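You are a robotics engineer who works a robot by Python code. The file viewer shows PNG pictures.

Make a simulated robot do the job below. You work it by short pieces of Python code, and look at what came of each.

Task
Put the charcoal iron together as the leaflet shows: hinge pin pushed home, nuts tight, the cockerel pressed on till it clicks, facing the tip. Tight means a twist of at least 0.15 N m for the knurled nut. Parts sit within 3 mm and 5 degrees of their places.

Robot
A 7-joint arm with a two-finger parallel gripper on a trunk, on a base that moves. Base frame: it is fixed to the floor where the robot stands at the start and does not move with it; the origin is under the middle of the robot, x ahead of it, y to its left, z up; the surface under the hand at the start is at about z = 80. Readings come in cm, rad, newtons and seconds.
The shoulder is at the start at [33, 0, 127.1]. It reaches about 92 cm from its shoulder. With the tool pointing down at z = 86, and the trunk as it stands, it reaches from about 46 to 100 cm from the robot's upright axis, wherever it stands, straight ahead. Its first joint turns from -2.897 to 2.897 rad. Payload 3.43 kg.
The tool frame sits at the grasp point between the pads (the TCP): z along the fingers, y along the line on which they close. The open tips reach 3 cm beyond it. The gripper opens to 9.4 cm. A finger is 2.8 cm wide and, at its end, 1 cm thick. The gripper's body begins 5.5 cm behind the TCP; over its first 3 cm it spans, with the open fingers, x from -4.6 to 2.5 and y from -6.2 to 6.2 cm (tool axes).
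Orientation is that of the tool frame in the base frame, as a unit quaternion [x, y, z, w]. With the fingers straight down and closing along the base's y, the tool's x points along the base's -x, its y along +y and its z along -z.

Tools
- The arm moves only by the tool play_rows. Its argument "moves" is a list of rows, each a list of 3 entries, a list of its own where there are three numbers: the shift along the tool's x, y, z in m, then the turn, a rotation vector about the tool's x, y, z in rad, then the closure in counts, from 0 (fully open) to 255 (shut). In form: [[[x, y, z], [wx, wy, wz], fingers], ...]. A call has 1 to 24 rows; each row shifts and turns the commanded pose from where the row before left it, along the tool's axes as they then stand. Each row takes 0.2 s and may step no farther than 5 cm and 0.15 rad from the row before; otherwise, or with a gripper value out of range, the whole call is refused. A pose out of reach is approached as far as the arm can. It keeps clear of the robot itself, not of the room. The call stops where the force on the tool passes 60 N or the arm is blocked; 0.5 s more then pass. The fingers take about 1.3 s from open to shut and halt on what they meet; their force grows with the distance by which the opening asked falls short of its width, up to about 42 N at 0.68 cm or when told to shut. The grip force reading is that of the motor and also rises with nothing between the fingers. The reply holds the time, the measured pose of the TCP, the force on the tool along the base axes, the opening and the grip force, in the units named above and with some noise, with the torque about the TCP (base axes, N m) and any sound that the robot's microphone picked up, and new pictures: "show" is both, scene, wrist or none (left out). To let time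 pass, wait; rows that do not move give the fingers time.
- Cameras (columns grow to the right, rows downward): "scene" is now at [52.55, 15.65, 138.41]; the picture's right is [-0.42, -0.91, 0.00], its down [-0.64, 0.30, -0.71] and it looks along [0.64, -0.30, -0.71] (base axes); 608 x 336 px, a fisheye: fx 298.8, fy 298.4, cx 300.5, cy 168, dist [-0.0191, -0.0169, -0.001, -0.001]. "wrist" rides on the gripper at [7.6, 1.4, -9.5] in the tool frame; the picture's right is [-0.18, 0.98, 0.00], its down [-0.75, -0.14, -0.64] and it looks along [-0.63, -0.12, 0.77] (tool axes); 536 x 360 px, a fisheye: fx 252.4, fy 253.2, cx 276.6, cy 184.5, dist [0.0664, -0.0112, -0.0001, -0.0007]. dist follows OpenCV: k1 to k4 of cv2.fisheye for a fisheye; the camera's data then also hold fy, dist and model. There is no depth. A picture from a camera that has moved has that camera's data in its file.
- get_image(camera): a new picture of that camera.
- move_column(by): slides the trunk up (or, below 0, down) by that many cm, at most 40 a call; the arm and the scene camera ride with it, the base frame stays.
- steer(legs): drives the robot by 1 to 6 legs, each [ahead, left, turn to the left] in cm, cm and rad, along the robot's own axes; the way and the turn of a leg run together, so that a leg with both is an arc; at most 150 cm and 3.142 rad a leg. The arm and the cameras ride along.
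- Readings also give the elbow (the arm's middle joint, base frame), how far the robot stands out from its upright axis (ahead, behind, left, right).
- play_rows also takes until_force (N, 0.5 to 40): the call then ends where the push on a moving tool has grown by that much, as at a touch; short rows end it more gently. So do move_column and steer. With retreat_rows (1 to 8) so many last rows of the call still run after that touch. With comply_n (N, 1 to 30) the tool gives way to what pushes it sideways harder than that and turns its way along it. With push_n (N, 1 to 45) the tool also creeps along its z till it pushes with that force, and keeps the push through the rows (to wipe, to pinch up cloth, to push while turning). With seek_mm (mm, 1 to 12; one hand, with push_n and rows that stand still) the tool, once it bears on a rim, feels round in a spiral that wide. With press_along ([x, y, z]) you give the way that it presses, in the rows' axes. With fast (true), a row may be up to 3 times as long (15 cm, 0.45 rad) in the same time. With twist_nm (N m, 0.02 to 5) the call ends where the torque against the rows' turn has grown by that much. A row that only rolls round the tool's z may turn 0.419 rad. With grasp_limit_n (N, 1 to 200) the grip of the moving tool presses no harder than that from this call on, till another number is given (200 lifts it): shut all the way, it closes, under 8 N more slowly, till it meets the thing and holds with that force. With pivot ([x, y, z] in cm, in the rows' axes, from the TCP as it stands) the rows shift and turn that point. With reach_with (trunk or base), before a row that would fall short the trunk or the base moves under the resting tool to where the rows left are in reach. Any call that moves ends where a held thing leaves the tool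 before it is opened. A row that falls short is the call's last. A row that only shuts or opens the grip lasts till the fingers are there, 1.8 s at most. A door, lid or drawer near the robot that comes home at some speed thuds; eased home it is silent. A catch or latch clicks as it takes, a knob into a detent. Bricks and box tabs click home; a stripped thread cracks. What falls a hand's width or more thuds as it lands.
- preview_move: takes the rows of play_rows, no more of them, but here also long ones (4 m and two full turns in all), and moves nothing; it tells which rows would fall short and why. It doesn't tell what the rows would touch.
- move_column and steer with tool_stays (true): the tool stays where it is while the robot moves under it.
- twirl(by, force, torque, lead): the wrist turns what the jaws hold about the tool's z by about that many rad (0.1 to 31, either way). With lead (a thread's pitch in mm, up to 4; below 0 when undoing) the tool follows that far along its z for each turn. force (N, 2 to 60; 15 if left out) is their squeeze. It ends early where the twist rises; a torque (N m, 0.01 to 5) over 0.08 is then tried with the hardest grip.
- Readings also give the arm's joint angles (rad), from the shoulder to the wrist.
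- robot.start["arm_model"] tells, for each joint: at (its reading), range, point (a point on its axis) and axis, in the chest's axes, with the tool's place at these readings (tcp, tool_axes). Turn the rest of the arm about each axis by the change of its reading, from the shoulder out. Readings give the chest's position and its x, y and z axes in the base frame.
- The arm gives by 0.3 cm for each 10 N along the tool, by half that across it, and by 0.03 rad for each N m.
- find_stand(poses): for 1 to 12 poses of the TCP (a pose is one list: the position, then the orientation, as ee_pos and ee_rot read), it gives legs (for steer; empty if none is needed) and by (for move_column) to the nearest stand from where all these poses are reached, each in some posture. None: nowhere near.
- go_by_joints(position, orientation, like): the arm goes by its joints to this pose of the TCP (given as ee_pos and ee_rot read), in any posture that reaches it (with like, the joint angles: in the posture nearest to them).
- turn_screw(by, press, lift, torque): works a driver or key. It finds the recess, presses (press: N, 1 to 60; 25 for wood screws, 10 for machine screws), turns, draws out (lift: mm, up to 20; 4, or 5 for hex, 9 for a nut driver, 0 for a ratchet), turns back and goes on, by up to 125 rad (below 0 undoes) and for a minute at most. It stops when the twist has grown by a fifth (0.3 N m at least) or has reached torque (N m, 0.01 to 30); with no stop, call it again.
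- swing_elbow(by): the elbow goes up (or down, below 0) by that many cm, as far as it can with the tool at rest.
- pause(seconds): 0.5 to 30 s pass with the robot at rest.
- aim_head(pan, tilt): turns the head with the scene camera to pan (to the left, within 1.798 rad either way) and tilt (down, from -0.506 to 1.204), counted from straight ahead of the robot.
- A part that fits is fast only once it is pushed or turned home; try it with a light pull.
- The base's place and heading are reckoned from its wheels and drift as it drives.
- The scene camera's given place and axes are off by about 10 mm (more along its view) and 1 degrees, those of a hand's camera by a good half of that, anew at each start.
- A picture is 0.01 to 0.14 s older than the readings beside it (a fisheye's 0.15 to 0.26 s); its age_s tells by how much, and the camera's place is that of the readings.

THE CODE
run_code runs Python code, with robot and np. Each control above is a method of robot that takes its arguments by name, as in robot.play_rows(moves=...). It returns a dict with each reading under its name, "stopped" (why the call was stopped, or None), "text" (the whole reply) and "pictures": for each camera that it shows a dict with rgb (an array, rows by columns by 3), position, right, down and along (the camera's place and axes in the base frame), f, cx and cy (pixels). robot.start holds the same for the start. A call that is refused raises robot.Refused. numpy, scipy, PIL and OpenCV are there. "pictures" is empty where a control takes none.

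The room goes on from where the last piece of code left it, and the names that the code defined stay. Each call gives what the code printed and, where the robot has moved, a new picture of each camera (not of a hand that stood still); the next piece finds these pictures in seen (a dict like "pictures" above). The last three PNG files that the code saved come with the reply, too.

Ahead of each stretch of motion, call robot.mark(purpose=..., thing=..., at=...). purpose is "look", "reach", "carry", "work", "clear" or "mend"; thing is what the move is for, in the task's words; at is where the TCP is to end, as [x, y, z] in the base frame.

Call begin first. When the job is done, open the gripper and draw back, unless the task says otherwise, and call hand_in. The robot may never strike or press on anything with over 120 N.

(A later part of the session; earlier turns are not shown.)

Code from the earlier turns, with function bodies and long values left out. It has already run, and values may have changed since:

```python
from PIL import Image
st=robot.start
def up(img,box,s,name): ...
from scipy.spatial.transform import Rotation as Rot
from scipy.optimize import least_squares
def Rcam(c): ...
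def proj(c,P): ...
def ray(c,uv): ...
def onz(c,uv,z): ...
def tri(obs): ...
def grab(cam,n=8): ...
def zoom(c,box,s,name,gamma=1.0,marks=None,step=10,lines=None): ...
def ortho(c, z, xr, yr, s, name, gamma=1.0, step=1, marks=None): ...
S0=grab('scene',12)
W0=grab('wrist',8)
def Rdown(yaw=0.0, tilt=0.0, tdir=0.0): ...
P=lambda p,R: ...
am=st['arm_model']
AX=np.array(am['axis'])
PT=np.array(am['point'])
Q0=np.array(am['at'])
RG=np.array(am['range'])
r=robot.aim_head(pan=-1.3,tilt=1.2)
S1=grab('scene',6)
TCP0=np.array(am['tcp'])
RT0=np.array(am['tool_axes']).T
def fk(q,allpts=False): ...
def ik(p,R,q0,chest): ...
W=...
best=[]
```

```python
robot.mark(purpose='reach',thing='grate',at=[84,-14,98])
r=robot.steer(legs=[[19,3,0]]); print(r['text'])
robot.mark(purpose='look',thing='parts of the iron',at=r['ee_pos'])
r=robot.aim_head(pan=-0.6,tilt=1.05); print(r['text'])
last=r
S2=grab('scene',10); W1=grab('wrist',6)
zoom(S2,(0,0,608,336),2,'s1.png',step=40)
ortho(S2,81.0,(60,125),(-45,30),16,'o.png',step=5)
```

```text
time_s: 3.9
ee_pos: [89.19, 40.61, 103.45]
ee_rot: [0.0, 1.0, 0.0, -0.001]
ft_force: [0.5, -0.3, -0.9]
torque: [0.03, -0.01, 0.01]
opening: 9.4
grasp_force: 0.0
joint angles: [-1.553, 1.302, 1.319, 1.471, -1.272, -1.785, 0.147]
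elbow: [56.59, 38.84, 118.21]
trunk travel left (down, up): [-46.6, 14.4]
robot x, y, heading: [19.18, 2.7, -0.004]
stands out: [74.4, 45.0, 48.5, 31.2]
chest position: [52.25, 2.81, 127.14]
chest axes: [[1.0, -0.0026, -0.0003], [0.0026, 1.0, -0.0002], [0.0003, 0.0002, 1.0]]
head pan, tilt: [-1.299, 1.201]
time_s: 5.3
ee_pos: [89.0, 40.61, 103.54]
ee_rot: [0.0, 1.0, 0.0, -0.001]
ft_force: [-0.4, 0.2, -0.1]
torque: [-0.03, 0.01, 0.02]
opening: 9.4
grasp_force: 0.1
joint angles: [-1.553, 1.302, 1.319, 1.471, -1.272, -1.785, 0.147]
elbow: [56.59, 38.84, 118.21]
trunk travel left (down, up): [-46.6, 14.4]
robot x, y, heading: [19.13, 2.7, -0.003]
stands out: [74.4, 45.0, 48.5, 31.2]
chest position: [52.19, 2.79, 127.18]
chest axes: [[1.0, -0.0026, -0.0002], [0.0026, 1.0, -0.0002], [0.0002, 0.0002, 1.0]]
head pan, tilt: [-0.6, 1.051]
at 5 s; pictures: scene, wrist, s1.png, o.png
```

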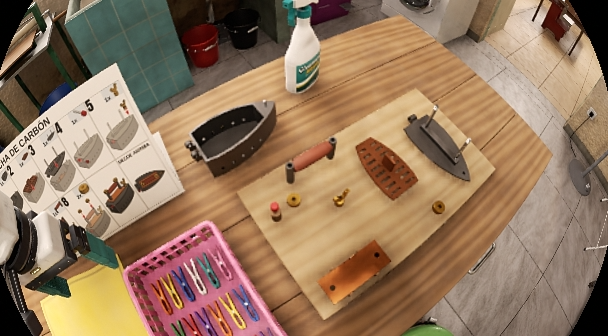

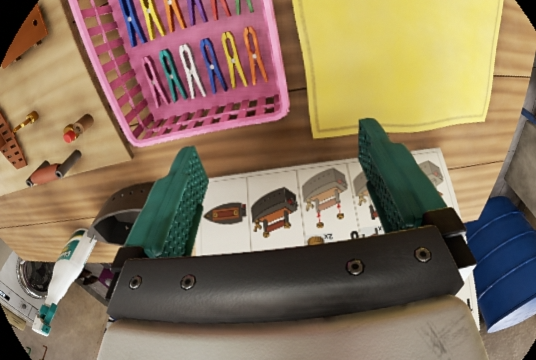

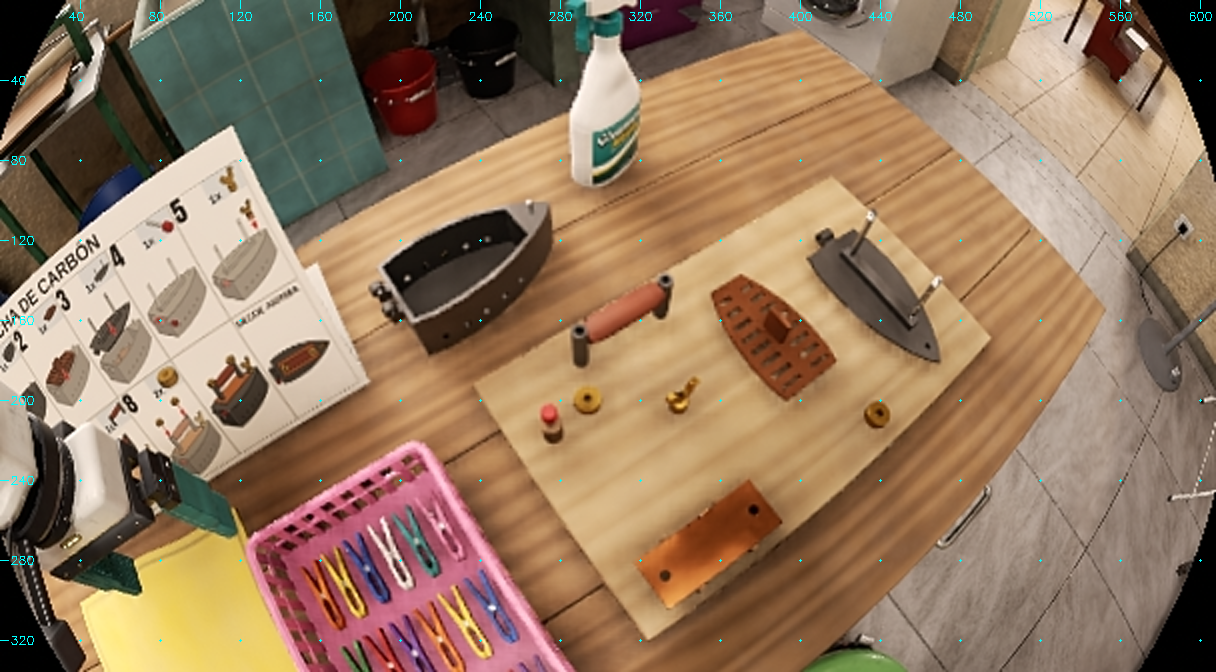

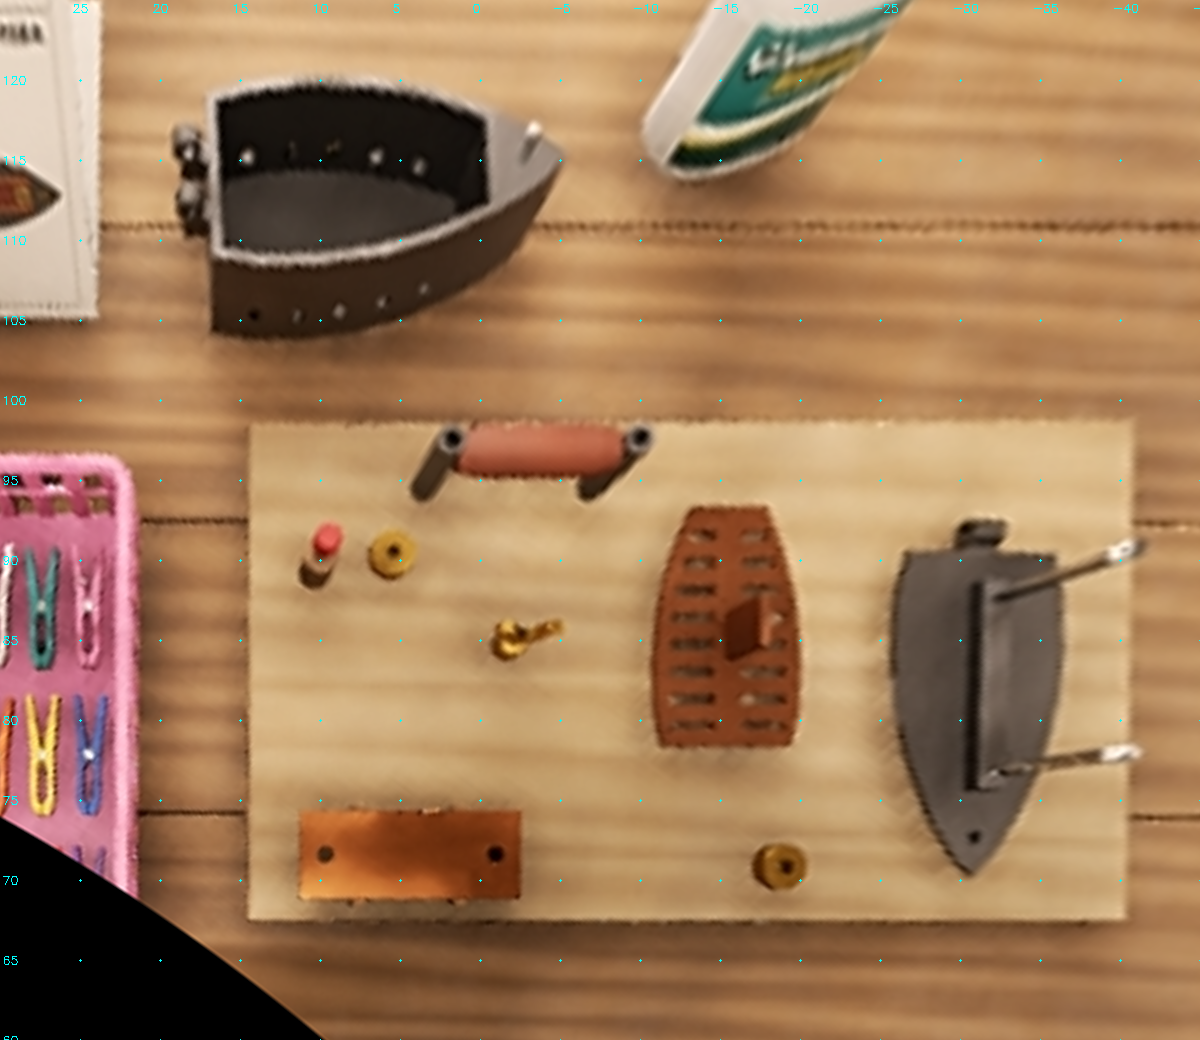

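```python
zoom(S2,(40,75,175,225),9,'leaf.png',step=1000)
zoom(W1,(195,160,360,250),8,'leaf2.png',step=1000,gamma=.8)
zoom(S2,(180,92,285,182),12,'body.png',gamma=.7)
```

```text
at 5 s; pictures: leaf.png, leaf2.png, body.png
```

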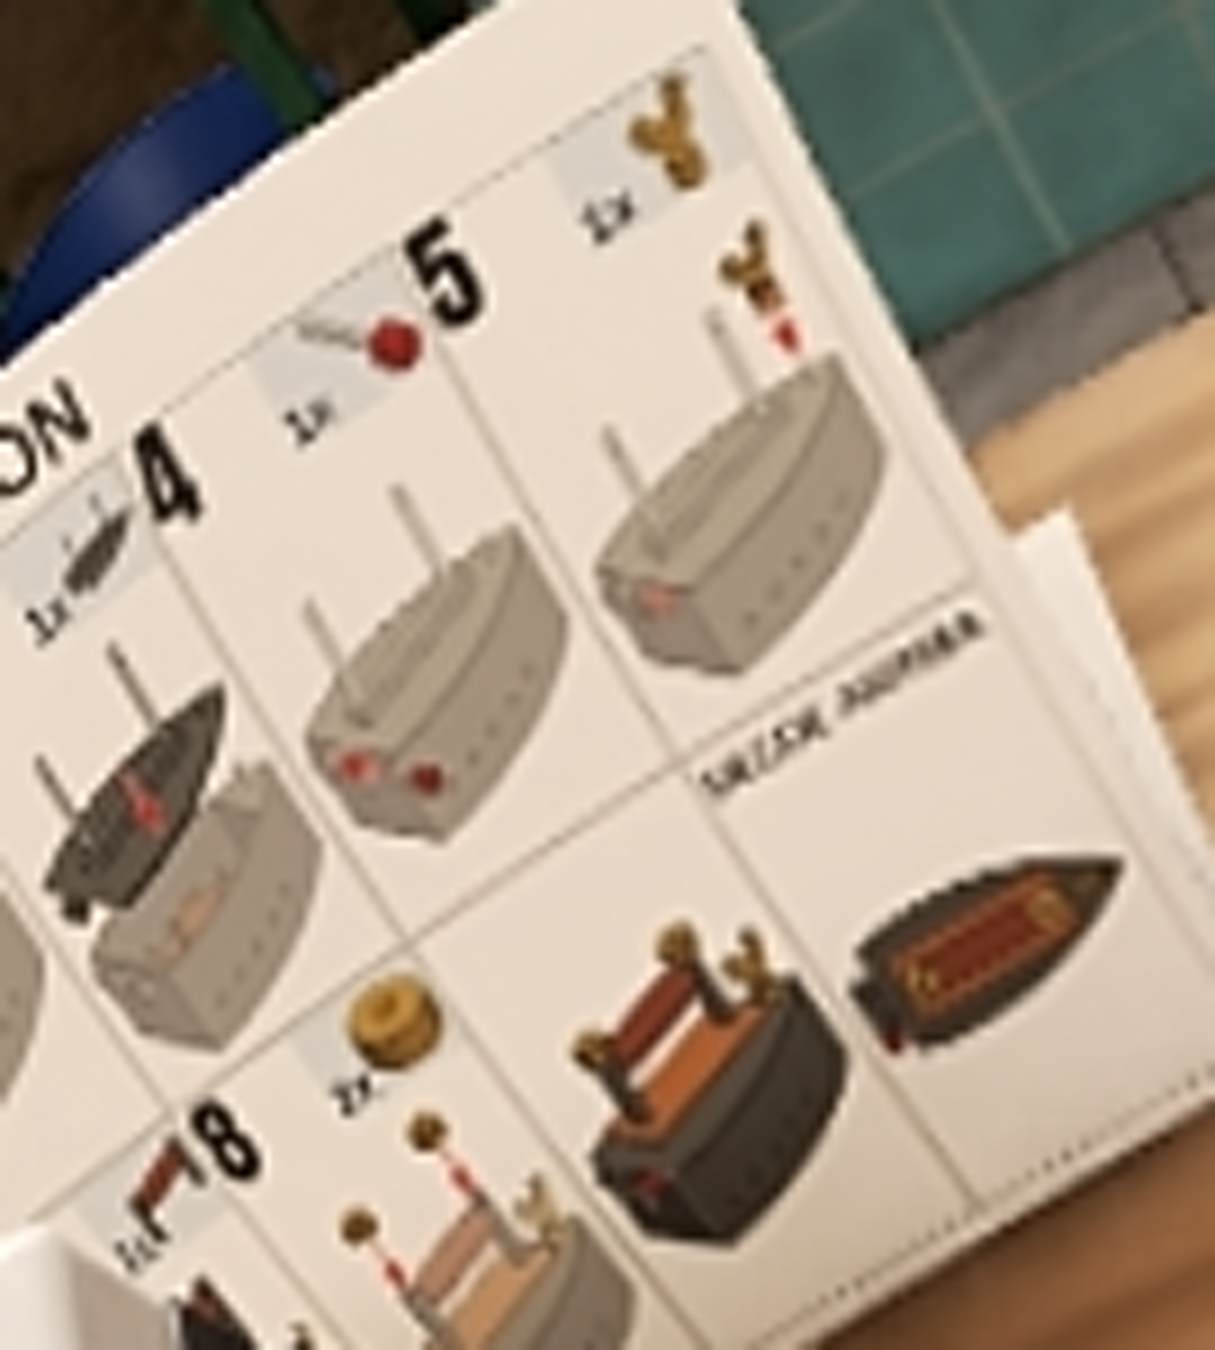

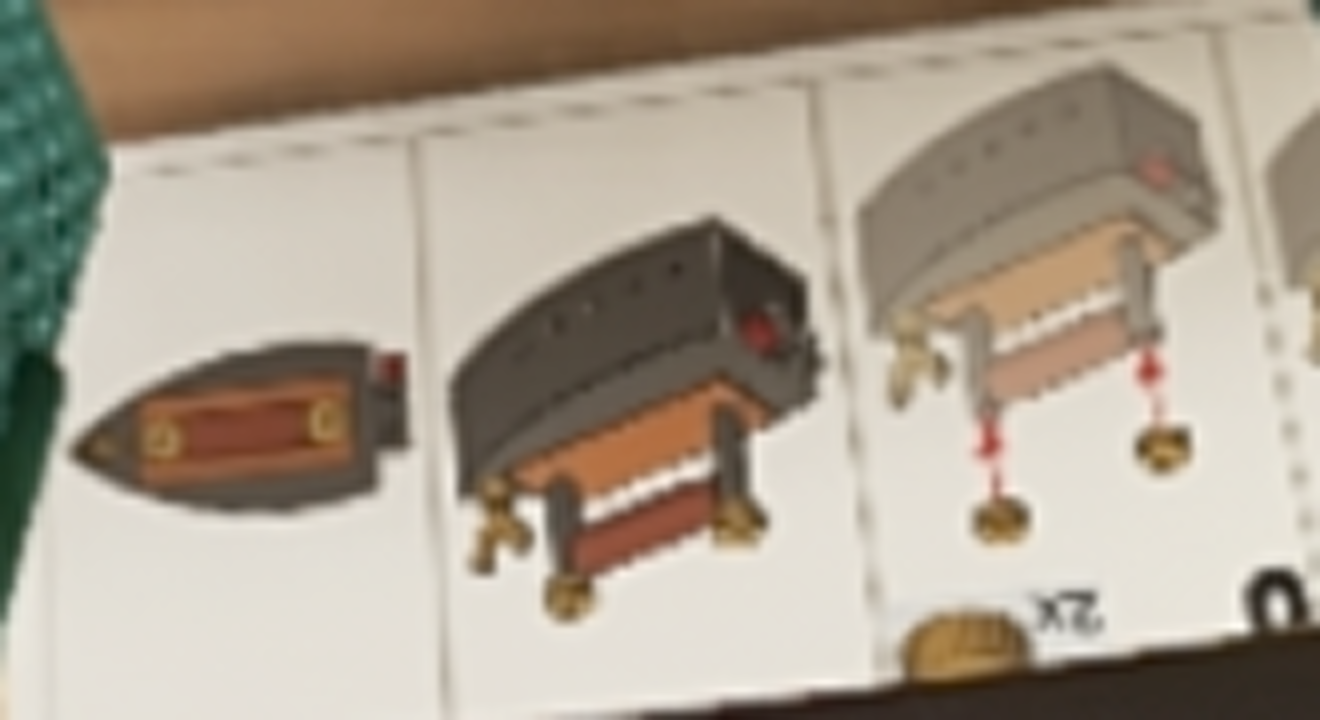

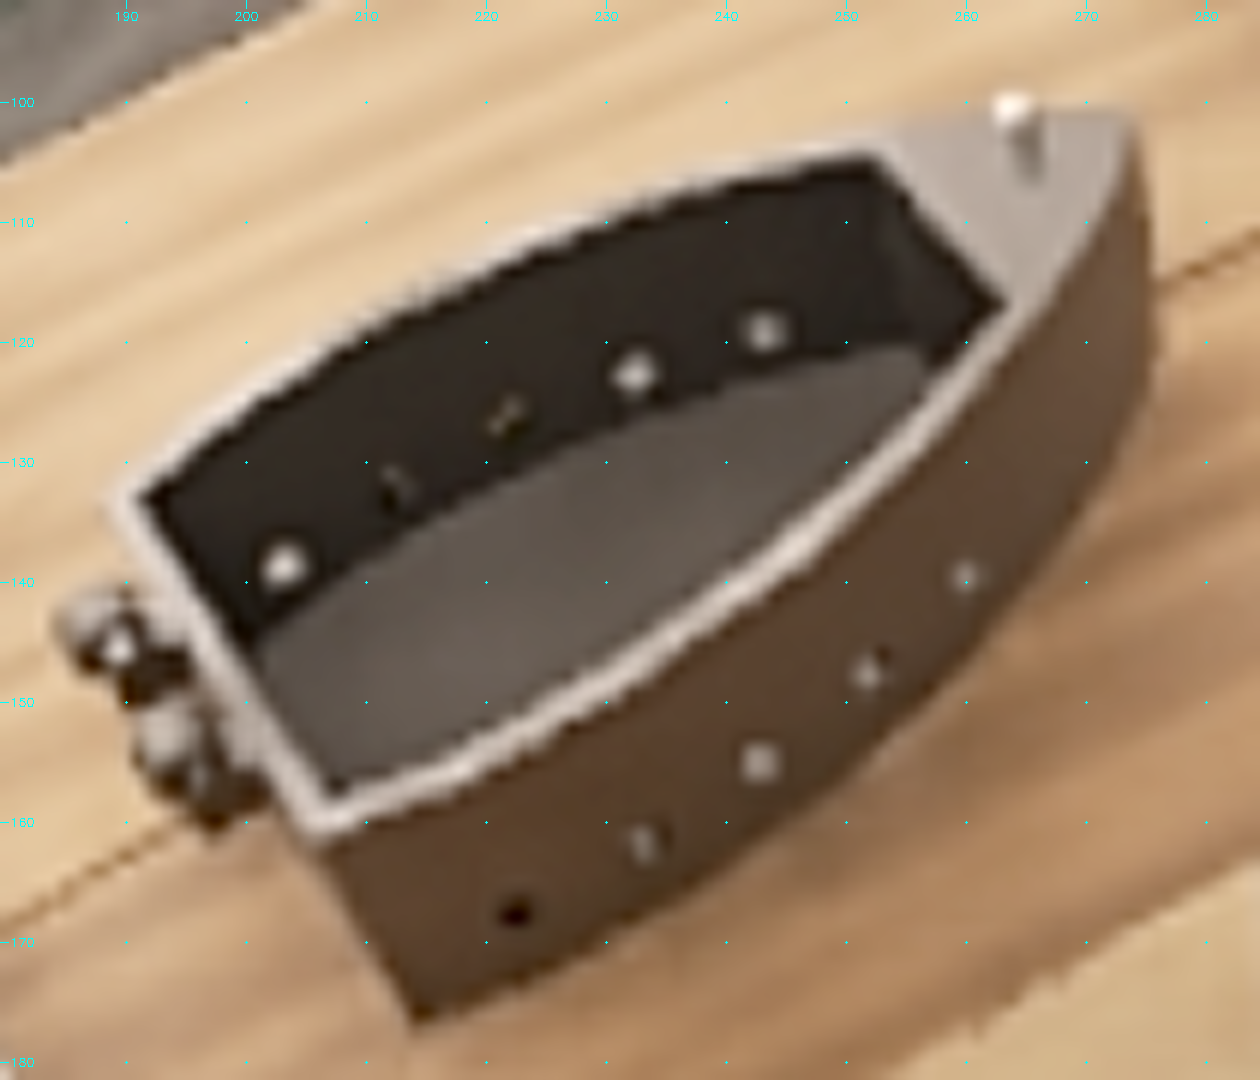

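```python
import time
from scipy.spatial.transform import Slerp
G={'grip':0}
def cnt(w): return int(np.clip(round(255*(1-w/9.4)),0,255))
def cur(): return np.array(last['ee_pos'],float),Rot.from_quat(last['ee_rot'])
def rows_from(poses,grips,p0,R0):
    rows=[]
    for (p,R),g in zip(poses,grips):
        rows.append([(R0.inv().apply(p-p0)/100).tolist(),(R0.inv()*R).as_rotvec().tolist(),int(g)]); p0,R0=p,R
    return rows
def plan(wps,step=3.0,rstep=0.13,grip=None,start=None,blend=True,ease=True):
    p0,R0=start or cur()
    ps=[p0]+[np.array(w[0],float) for w in wps]; Rs=[R0]
    for w in wps: Rs.append(w[1] if w[1] is not None else Rs[-1])
    L=[max(np.linalg.norm(ps[i+1]-ps[i])/step,(Rs[i].inv()*Rs[i+1]).magnitude()/rstep,1e-3) for i in range(len(wps))]
    T=np.r_[0,np.cumsum(L)]; n=max(1,int(np.ceil(T[-1])))
    w=np.ones(n)
    if ease and n>=3: w=np.r_[.5,np.ones(n-1),.5]
    ts=np.cumsum(w)/w.sum()*T[-1]; ts[-1]=T[-1]
    sl=Slerp(T,Rot.concatenate(Rs)); ps=np.array(ps)
    f=lambda t:np.array([np.interp(t,T,ps[:,k]) for k in range(3)])
    poses=[]
    for t in ts:
        h=min(0.8,t,T[-1]-t) if blend else 0
        poses.append((np.mean([f(t+a) for a in np.linspace(-h,h,7)],0),sl(min(t,T[-1]))))
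    g0=G['grip']; g1=g0 if grip is None else grip
    return rows_from(poses,[g1]*len(poses),p0,R0)
def brief(r):
    R=Rot.from_quat(r['ee_rot']); e=(R*Rot.from_quat([0,1,0,0]).inv()).as_euler('zyx',degrees=True)
    extra={k:v for k,v in r.items() if k not in ['stopped','text','time_s','ee_pos','ee_rot','ft_force','torque','opening','grasp_force','joint angles','elbow','trunk travel left (down, up)','robot x, y, heading','stands out','chest position','chest axes','head pan, tilt','pictures']}
    print('t',r['time_s'],'stop',r['stopped'],'p',r['ee_pos'],'e',e.round(2),'F',r['ft_force'],'T',r['torque'],'open',r['opening'],'gf',r['grasp_force'],'\n   q',r['joint angles'],'elb',r['elbow'],'chest',r['chest position'],extra)
def play(rows,**k):
    global last
    for i in range(0,len(rows),24):
        r=robot.play_rows(moves=rows[i:i+24],**k); last=r; G['grip']=rows[i:i+24][-1][2]; brief(r)
        if r['stopped']: break
    return r
def go(wps,step=3.0,rstep=0.13,grip=None,start=None,**k): return play(plan(wps,step,rstep,grip,start),**k)
def prev(wps,**k):
    rows=plan(wps,step=10,rstep=.4,**k); print(robot.preview_move(moves=rows)['text'])
V={}
def look(name,n=6):
    time.sleep(0.6); robot.get_image(camera='wrist')
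    c=grab('wrist',n); c['ee']=cur(); c['open']=last['opening']; V[name]=c; return c
W1['ee']=cur(); W1['open']=9.4; V['w1']=W1
prev([([87.5,17,100],Rdown(0)),([86,1,97.5],None),([84.5,-14.5,94],None),([84.5,-14.5,86],None)])
robot.mark(purpose='reach',thing='grate',at=[84.5,-14.5,86])
go([([87.5,15,99.5],Rdown(0))],grip=cnt(7)); c=look('a1')
zoom(c,(0,0,536,280),2,'a1.png',step=40)
```

```text
every row is in reach
t 8.0 stop None p [87.55, 15.01, 99.49] e [ 0.    0.11 -0.  ] F [-0.1, 0.5, 0.9] T [0.01, -0.01, -0.02] open 7.02 gf 0.0 
   q [-1.368, 1.297, 1.574, 2.028, -1.323, -1.688, -0.648] elb [63.17, 37.29, 117.22] chest [52.18, 2.87, 127.18] {"joints allow a turn about the tool's z of": [1.745, -2.443]}
at 8 s; pictures: scene, wrist, a1.png
```

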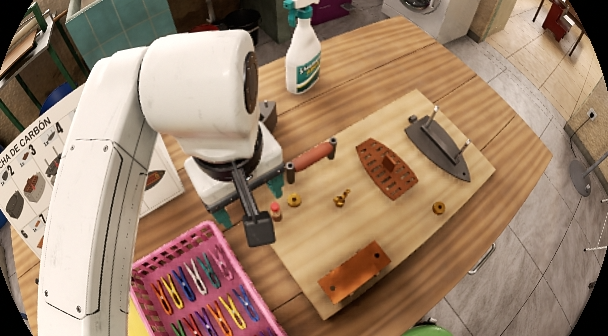

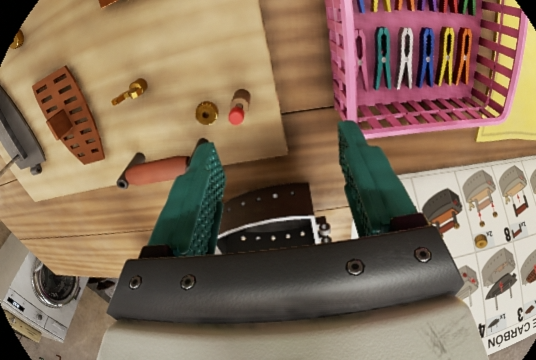

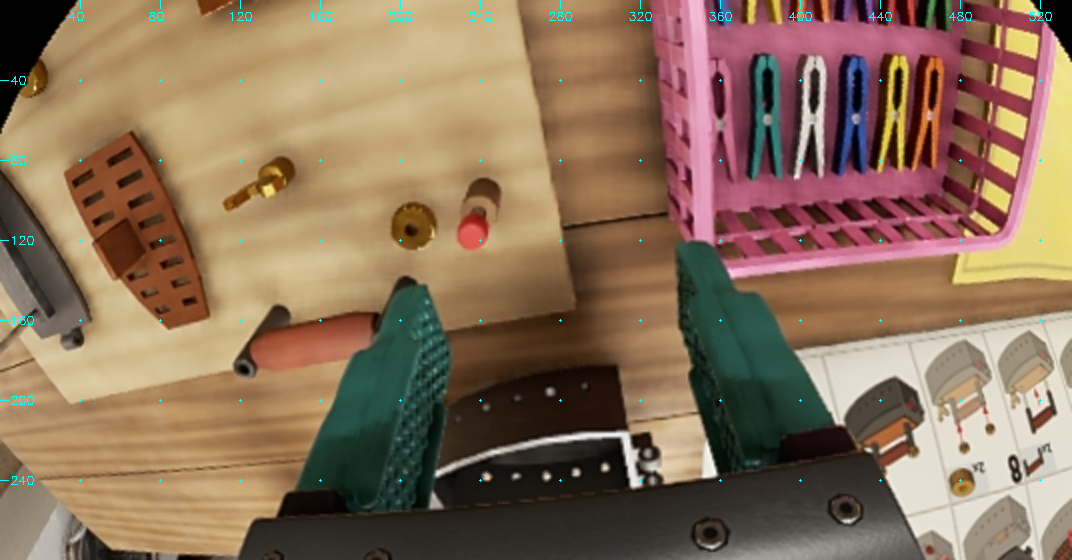

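```python
go([([85.8,-1,96],Rdown(0))],grip=cnt(4)); c=look('a2')
zoom(c,(0,0,536,280),2,'a2.png',step=40)
go([([84.5,-14.3,92.5],Rdown(0))],grip=cnt(4)); c=look('a3')
zoom(c,(0,0,536,280),2,'a3.png',step=40)
print(last['text'])
```

```text
t 9.7 stop None p [85.78, -1.13, 96.01] e [-0.    0.11  0.11] F [0.2, -0.4, 0.2] T [-0.02, -0.01, -0.01] open 3.99 gf 0.1 
   q [-1.0, 1.166, 1.62, 2.126, -1.199, -1.744, -1.105] elb [73.55, 29.57, 112.62] chest [52.18, 2.87, 127.13] {"joints allow a turn about the tool's z of": [2.618, -1.92]}
t 11.3 stop None p [84.42, -14.25, 92.51] e [-0.   -0.23 -0.11] F [-0.3, -0.6, -0.2] T [0.03, 0.01, -0.02] open 3.99 gf 0.1 
   q [-0.618, 1.065, 1.613, 2.018, -1.087, -1.745, -1.367] elb [81.07, 18.06, 109.05] chest [52.21, 2.78, 127.0] {"joints allow a turn about the tool's z of": [4.538, -1.745]}
time_s: 11.3
ee_pos: [84.42, -14.25, 92.51]
ee_rot: [0.0, 1.0, -0.001, 0.002]
ft_force: [-0.3, -0.6, -0.2]
torque: [0.03, 0.01, -0.02]
opening: 3.99
grasp_force: 0.1
joint angles: [-0.618, 1.065, 1.613, 2.018, -1.087, -1.745, -1.367]
elbow: [81.07, 18.06, 109.05]
joints allow a turn about the tool's z of: [4.538, -1.745]
trunk travel left (down, up): [-46.6, 14.4]
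robot x, y, heading: [19.13, 2.7, -0.003]
stands out: [75.9, 45.0, 31.3, 31.2]
chest position: [52.21, 2.78, 127.0]
chest axes: [[1.0, -0.0025, -0.0002], [0.0025, 1.0, 0.0], [0.0002, 0.0, 1.0]]
head pan, tilt: [-0.6, 1.051]
at 11 s; pictures: scene, wrist, a2.png, a3.png
```

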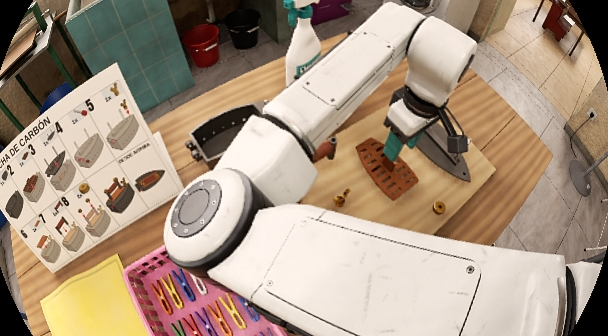

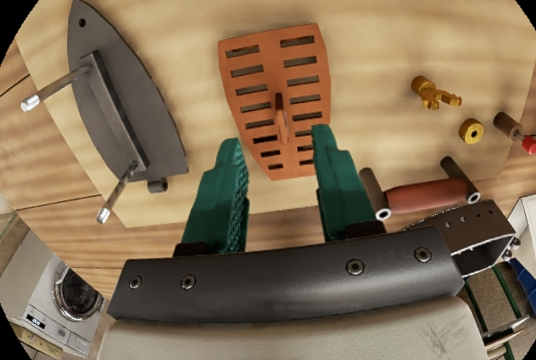

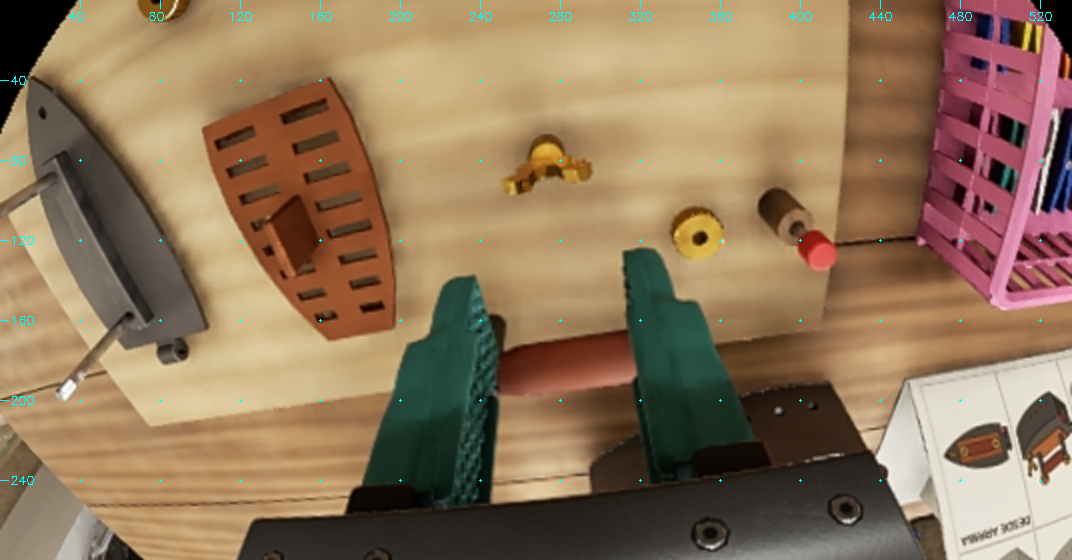

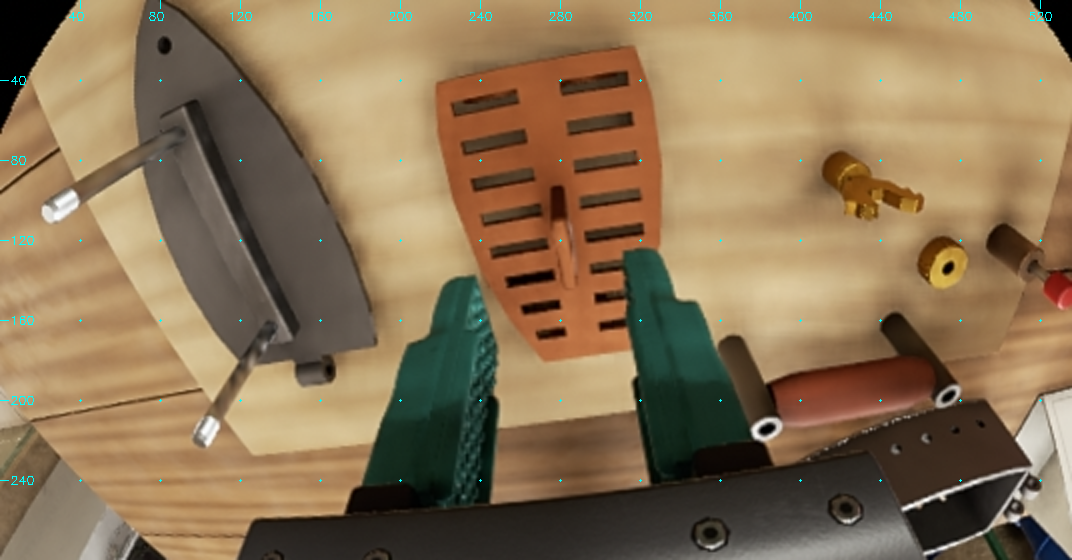

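```python
def tile(items,name,cols=3,gamma=1.0,step=10):
    ims=[]
    for it in items:
        c,box,s=it[:3]; kw=it[3] if len(it)>3 else {}
        x0,y0,x1,y1=box; H,Wd=c['rgb'].shape[:2]
        dx=max(0,-x0)-max(0,x1-Wd); dy=max(0,-y0)-max(0,y1-H)
        zoom(c,(x0+dx,y0+dy,x1+dx,y1+dy),s,'/tmp/_t.bmp',gamma=gamma,step=step,**kw); ims.append(np.array(Image.open('/tmp/_t.bmp')))
    h=max(i.shape[0] for i in ims)+4; w=max(i.shape[1] for i in ims)+4; rows=-(-len(ims)//cols)
    out=np.zeros((rows*h,cols*w,3),np.uint8)
    for k,i in enumerate(ims): out[k//cols*h:k//cols*h+i.shape[0],k%cols*w:k%cols*w+i.shape[1]]=i
    Image.fromarray(out).save(name)
def around(c,p,hw,s,**kw):
    u,v=proj(c,p)[0]; u=int(u); v=int(v); return (c,(u-hw,v-hw,u+hw,v+hw),s,kw)
tile([around(V[k],[84.3,-1.2,83.5],30,8) for k in ['a1','a2','a3']]+[around(k,[84.3,-1.2,83.5],15,16) for k in [S0,S1,W0]],'ck.png')
tile([(V['w1'],(165,135,225,195),8),(V['a1'],(175,135,235,195),8),(V['a2'],(195,130,255,190),8),(V['w1'],(350,110,410,170),8),(V['a1'],(330,110,390,170),8),(V['a2'],(300,115,360,175),8)],'f.png',gamma=.7)
zoom(V['a3'],(205,15,345,190),7,'g.png')
```

```text
at 11 s; pictures: ck.png, f.png, g.png
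```

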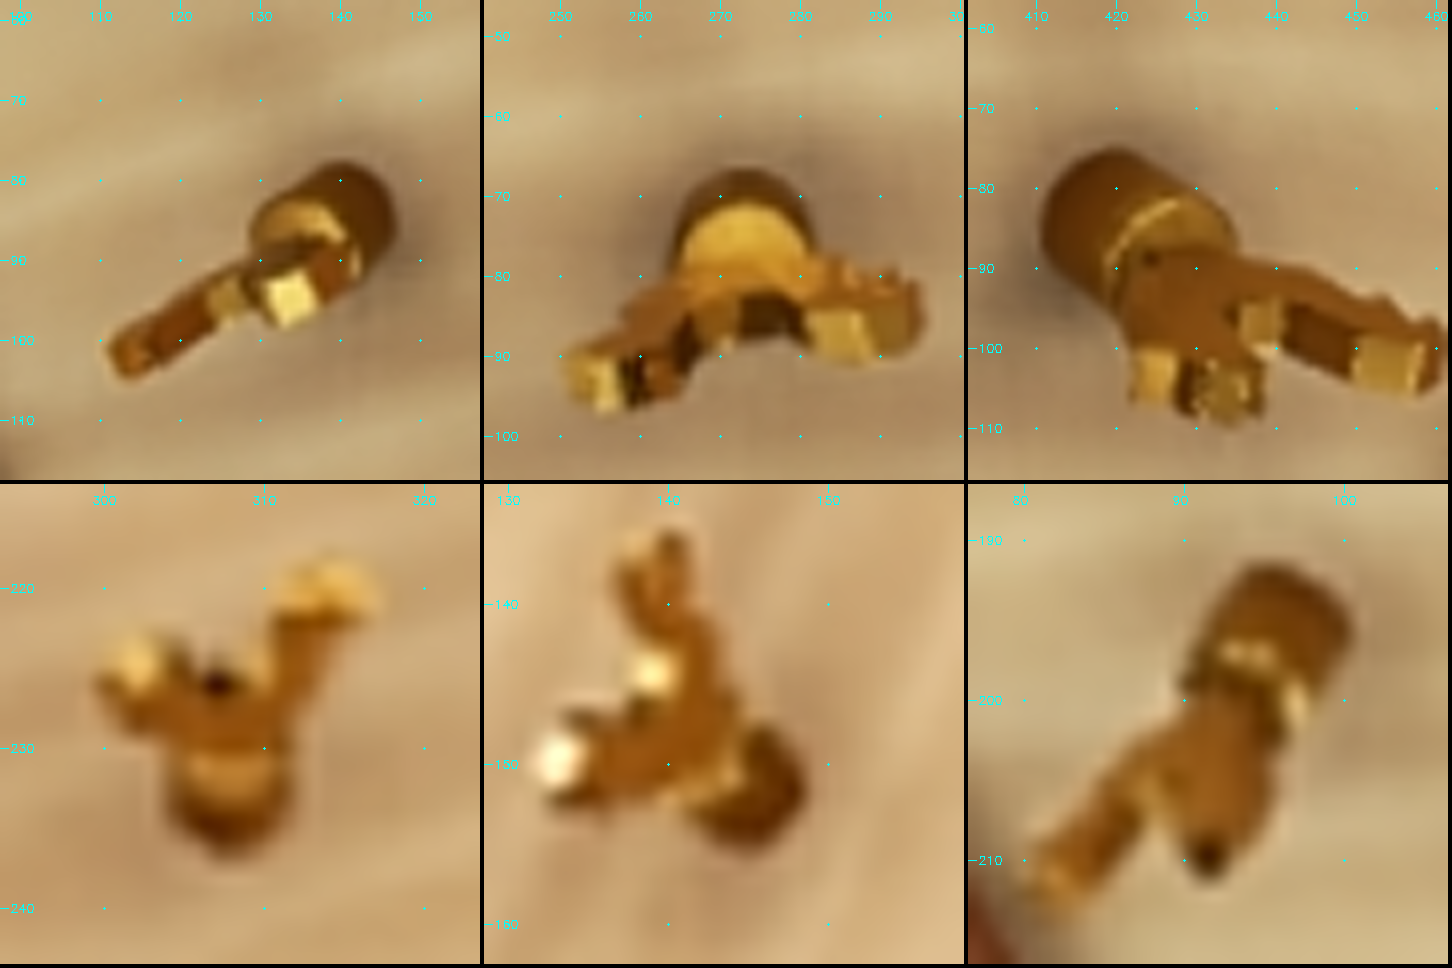

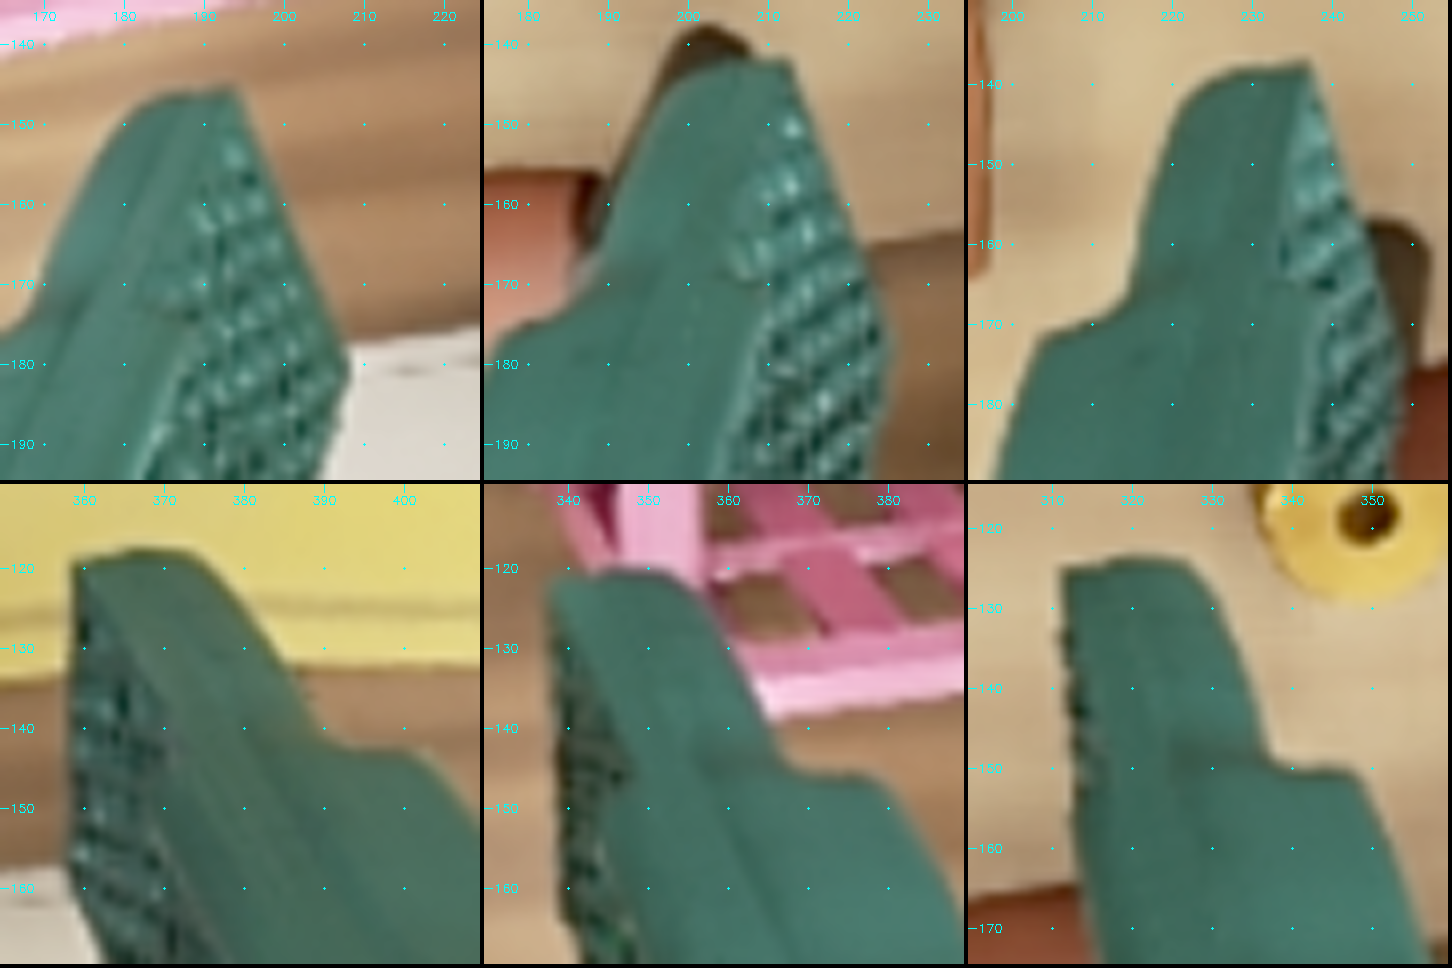

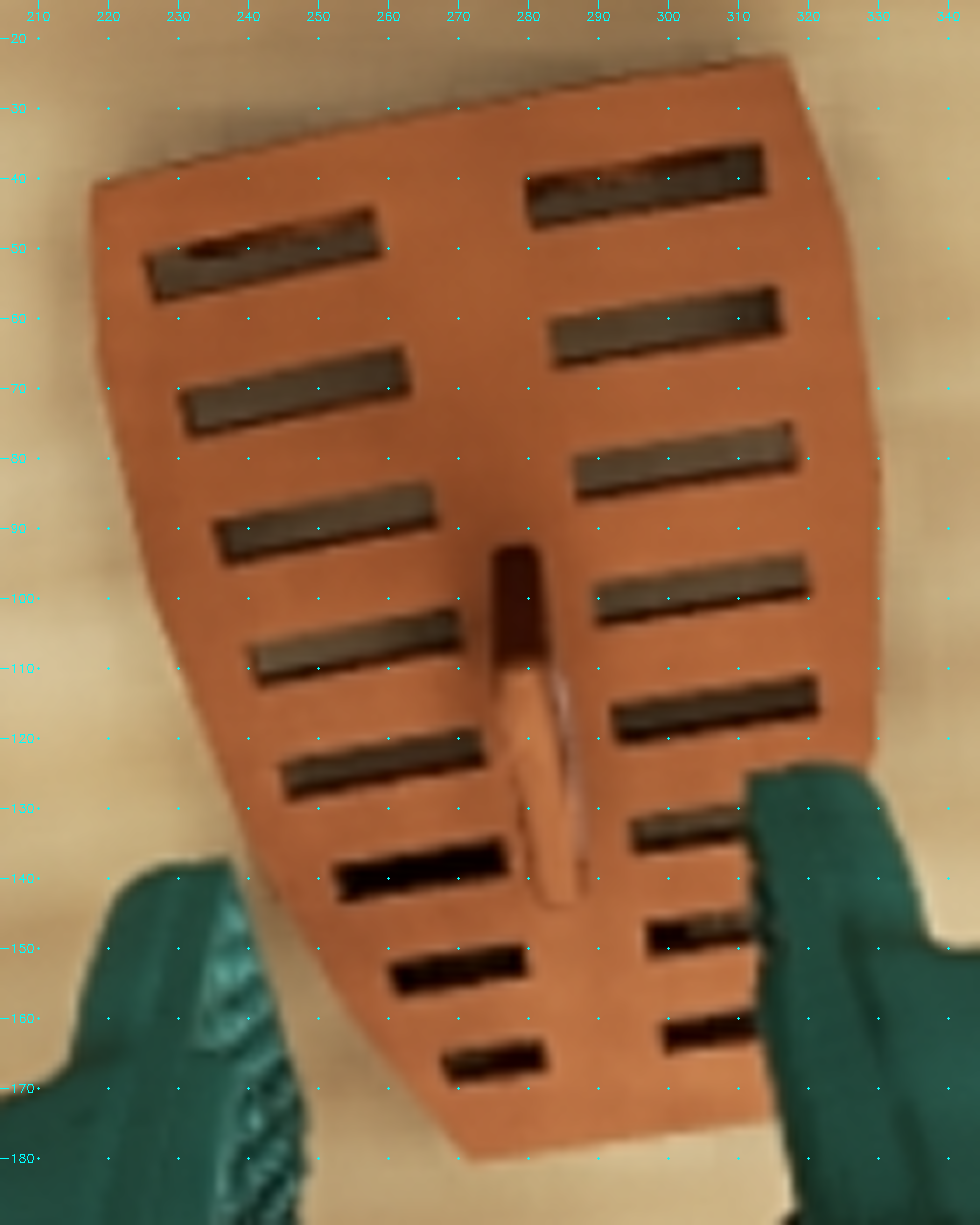

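```python
pts={'nutA':[89.5,5.8,82.3],'pin':[89.5,10.2,85.6],'grA':[78.2,-10.7,82.2],'grB':[78.2,-18.7,82.2],'grC':[92.8,-17.2,82.2],'bdFR':[98.7,-41,81],'bdFL':[98.6,14.4,81],'lidC':[90.3,-26,81.6],'studR':[86.5,-29.8,91.2],'lidH':[72.7,-30.3,81.6]}
ks=list(pts)
tile([around(V[v],pts[k],18,8) for v in ['w1','a1','a2','a3'] for k in ks[:5]],'t1.png',cols=5)
tile([around(V[v],pts[k],18,8) for v in ['w1','a1','a2','a3'] for k in ks[5:]],'t2.png',cols=5)
```

```text
at 11 s; pictures: t1.png, t2.png
```

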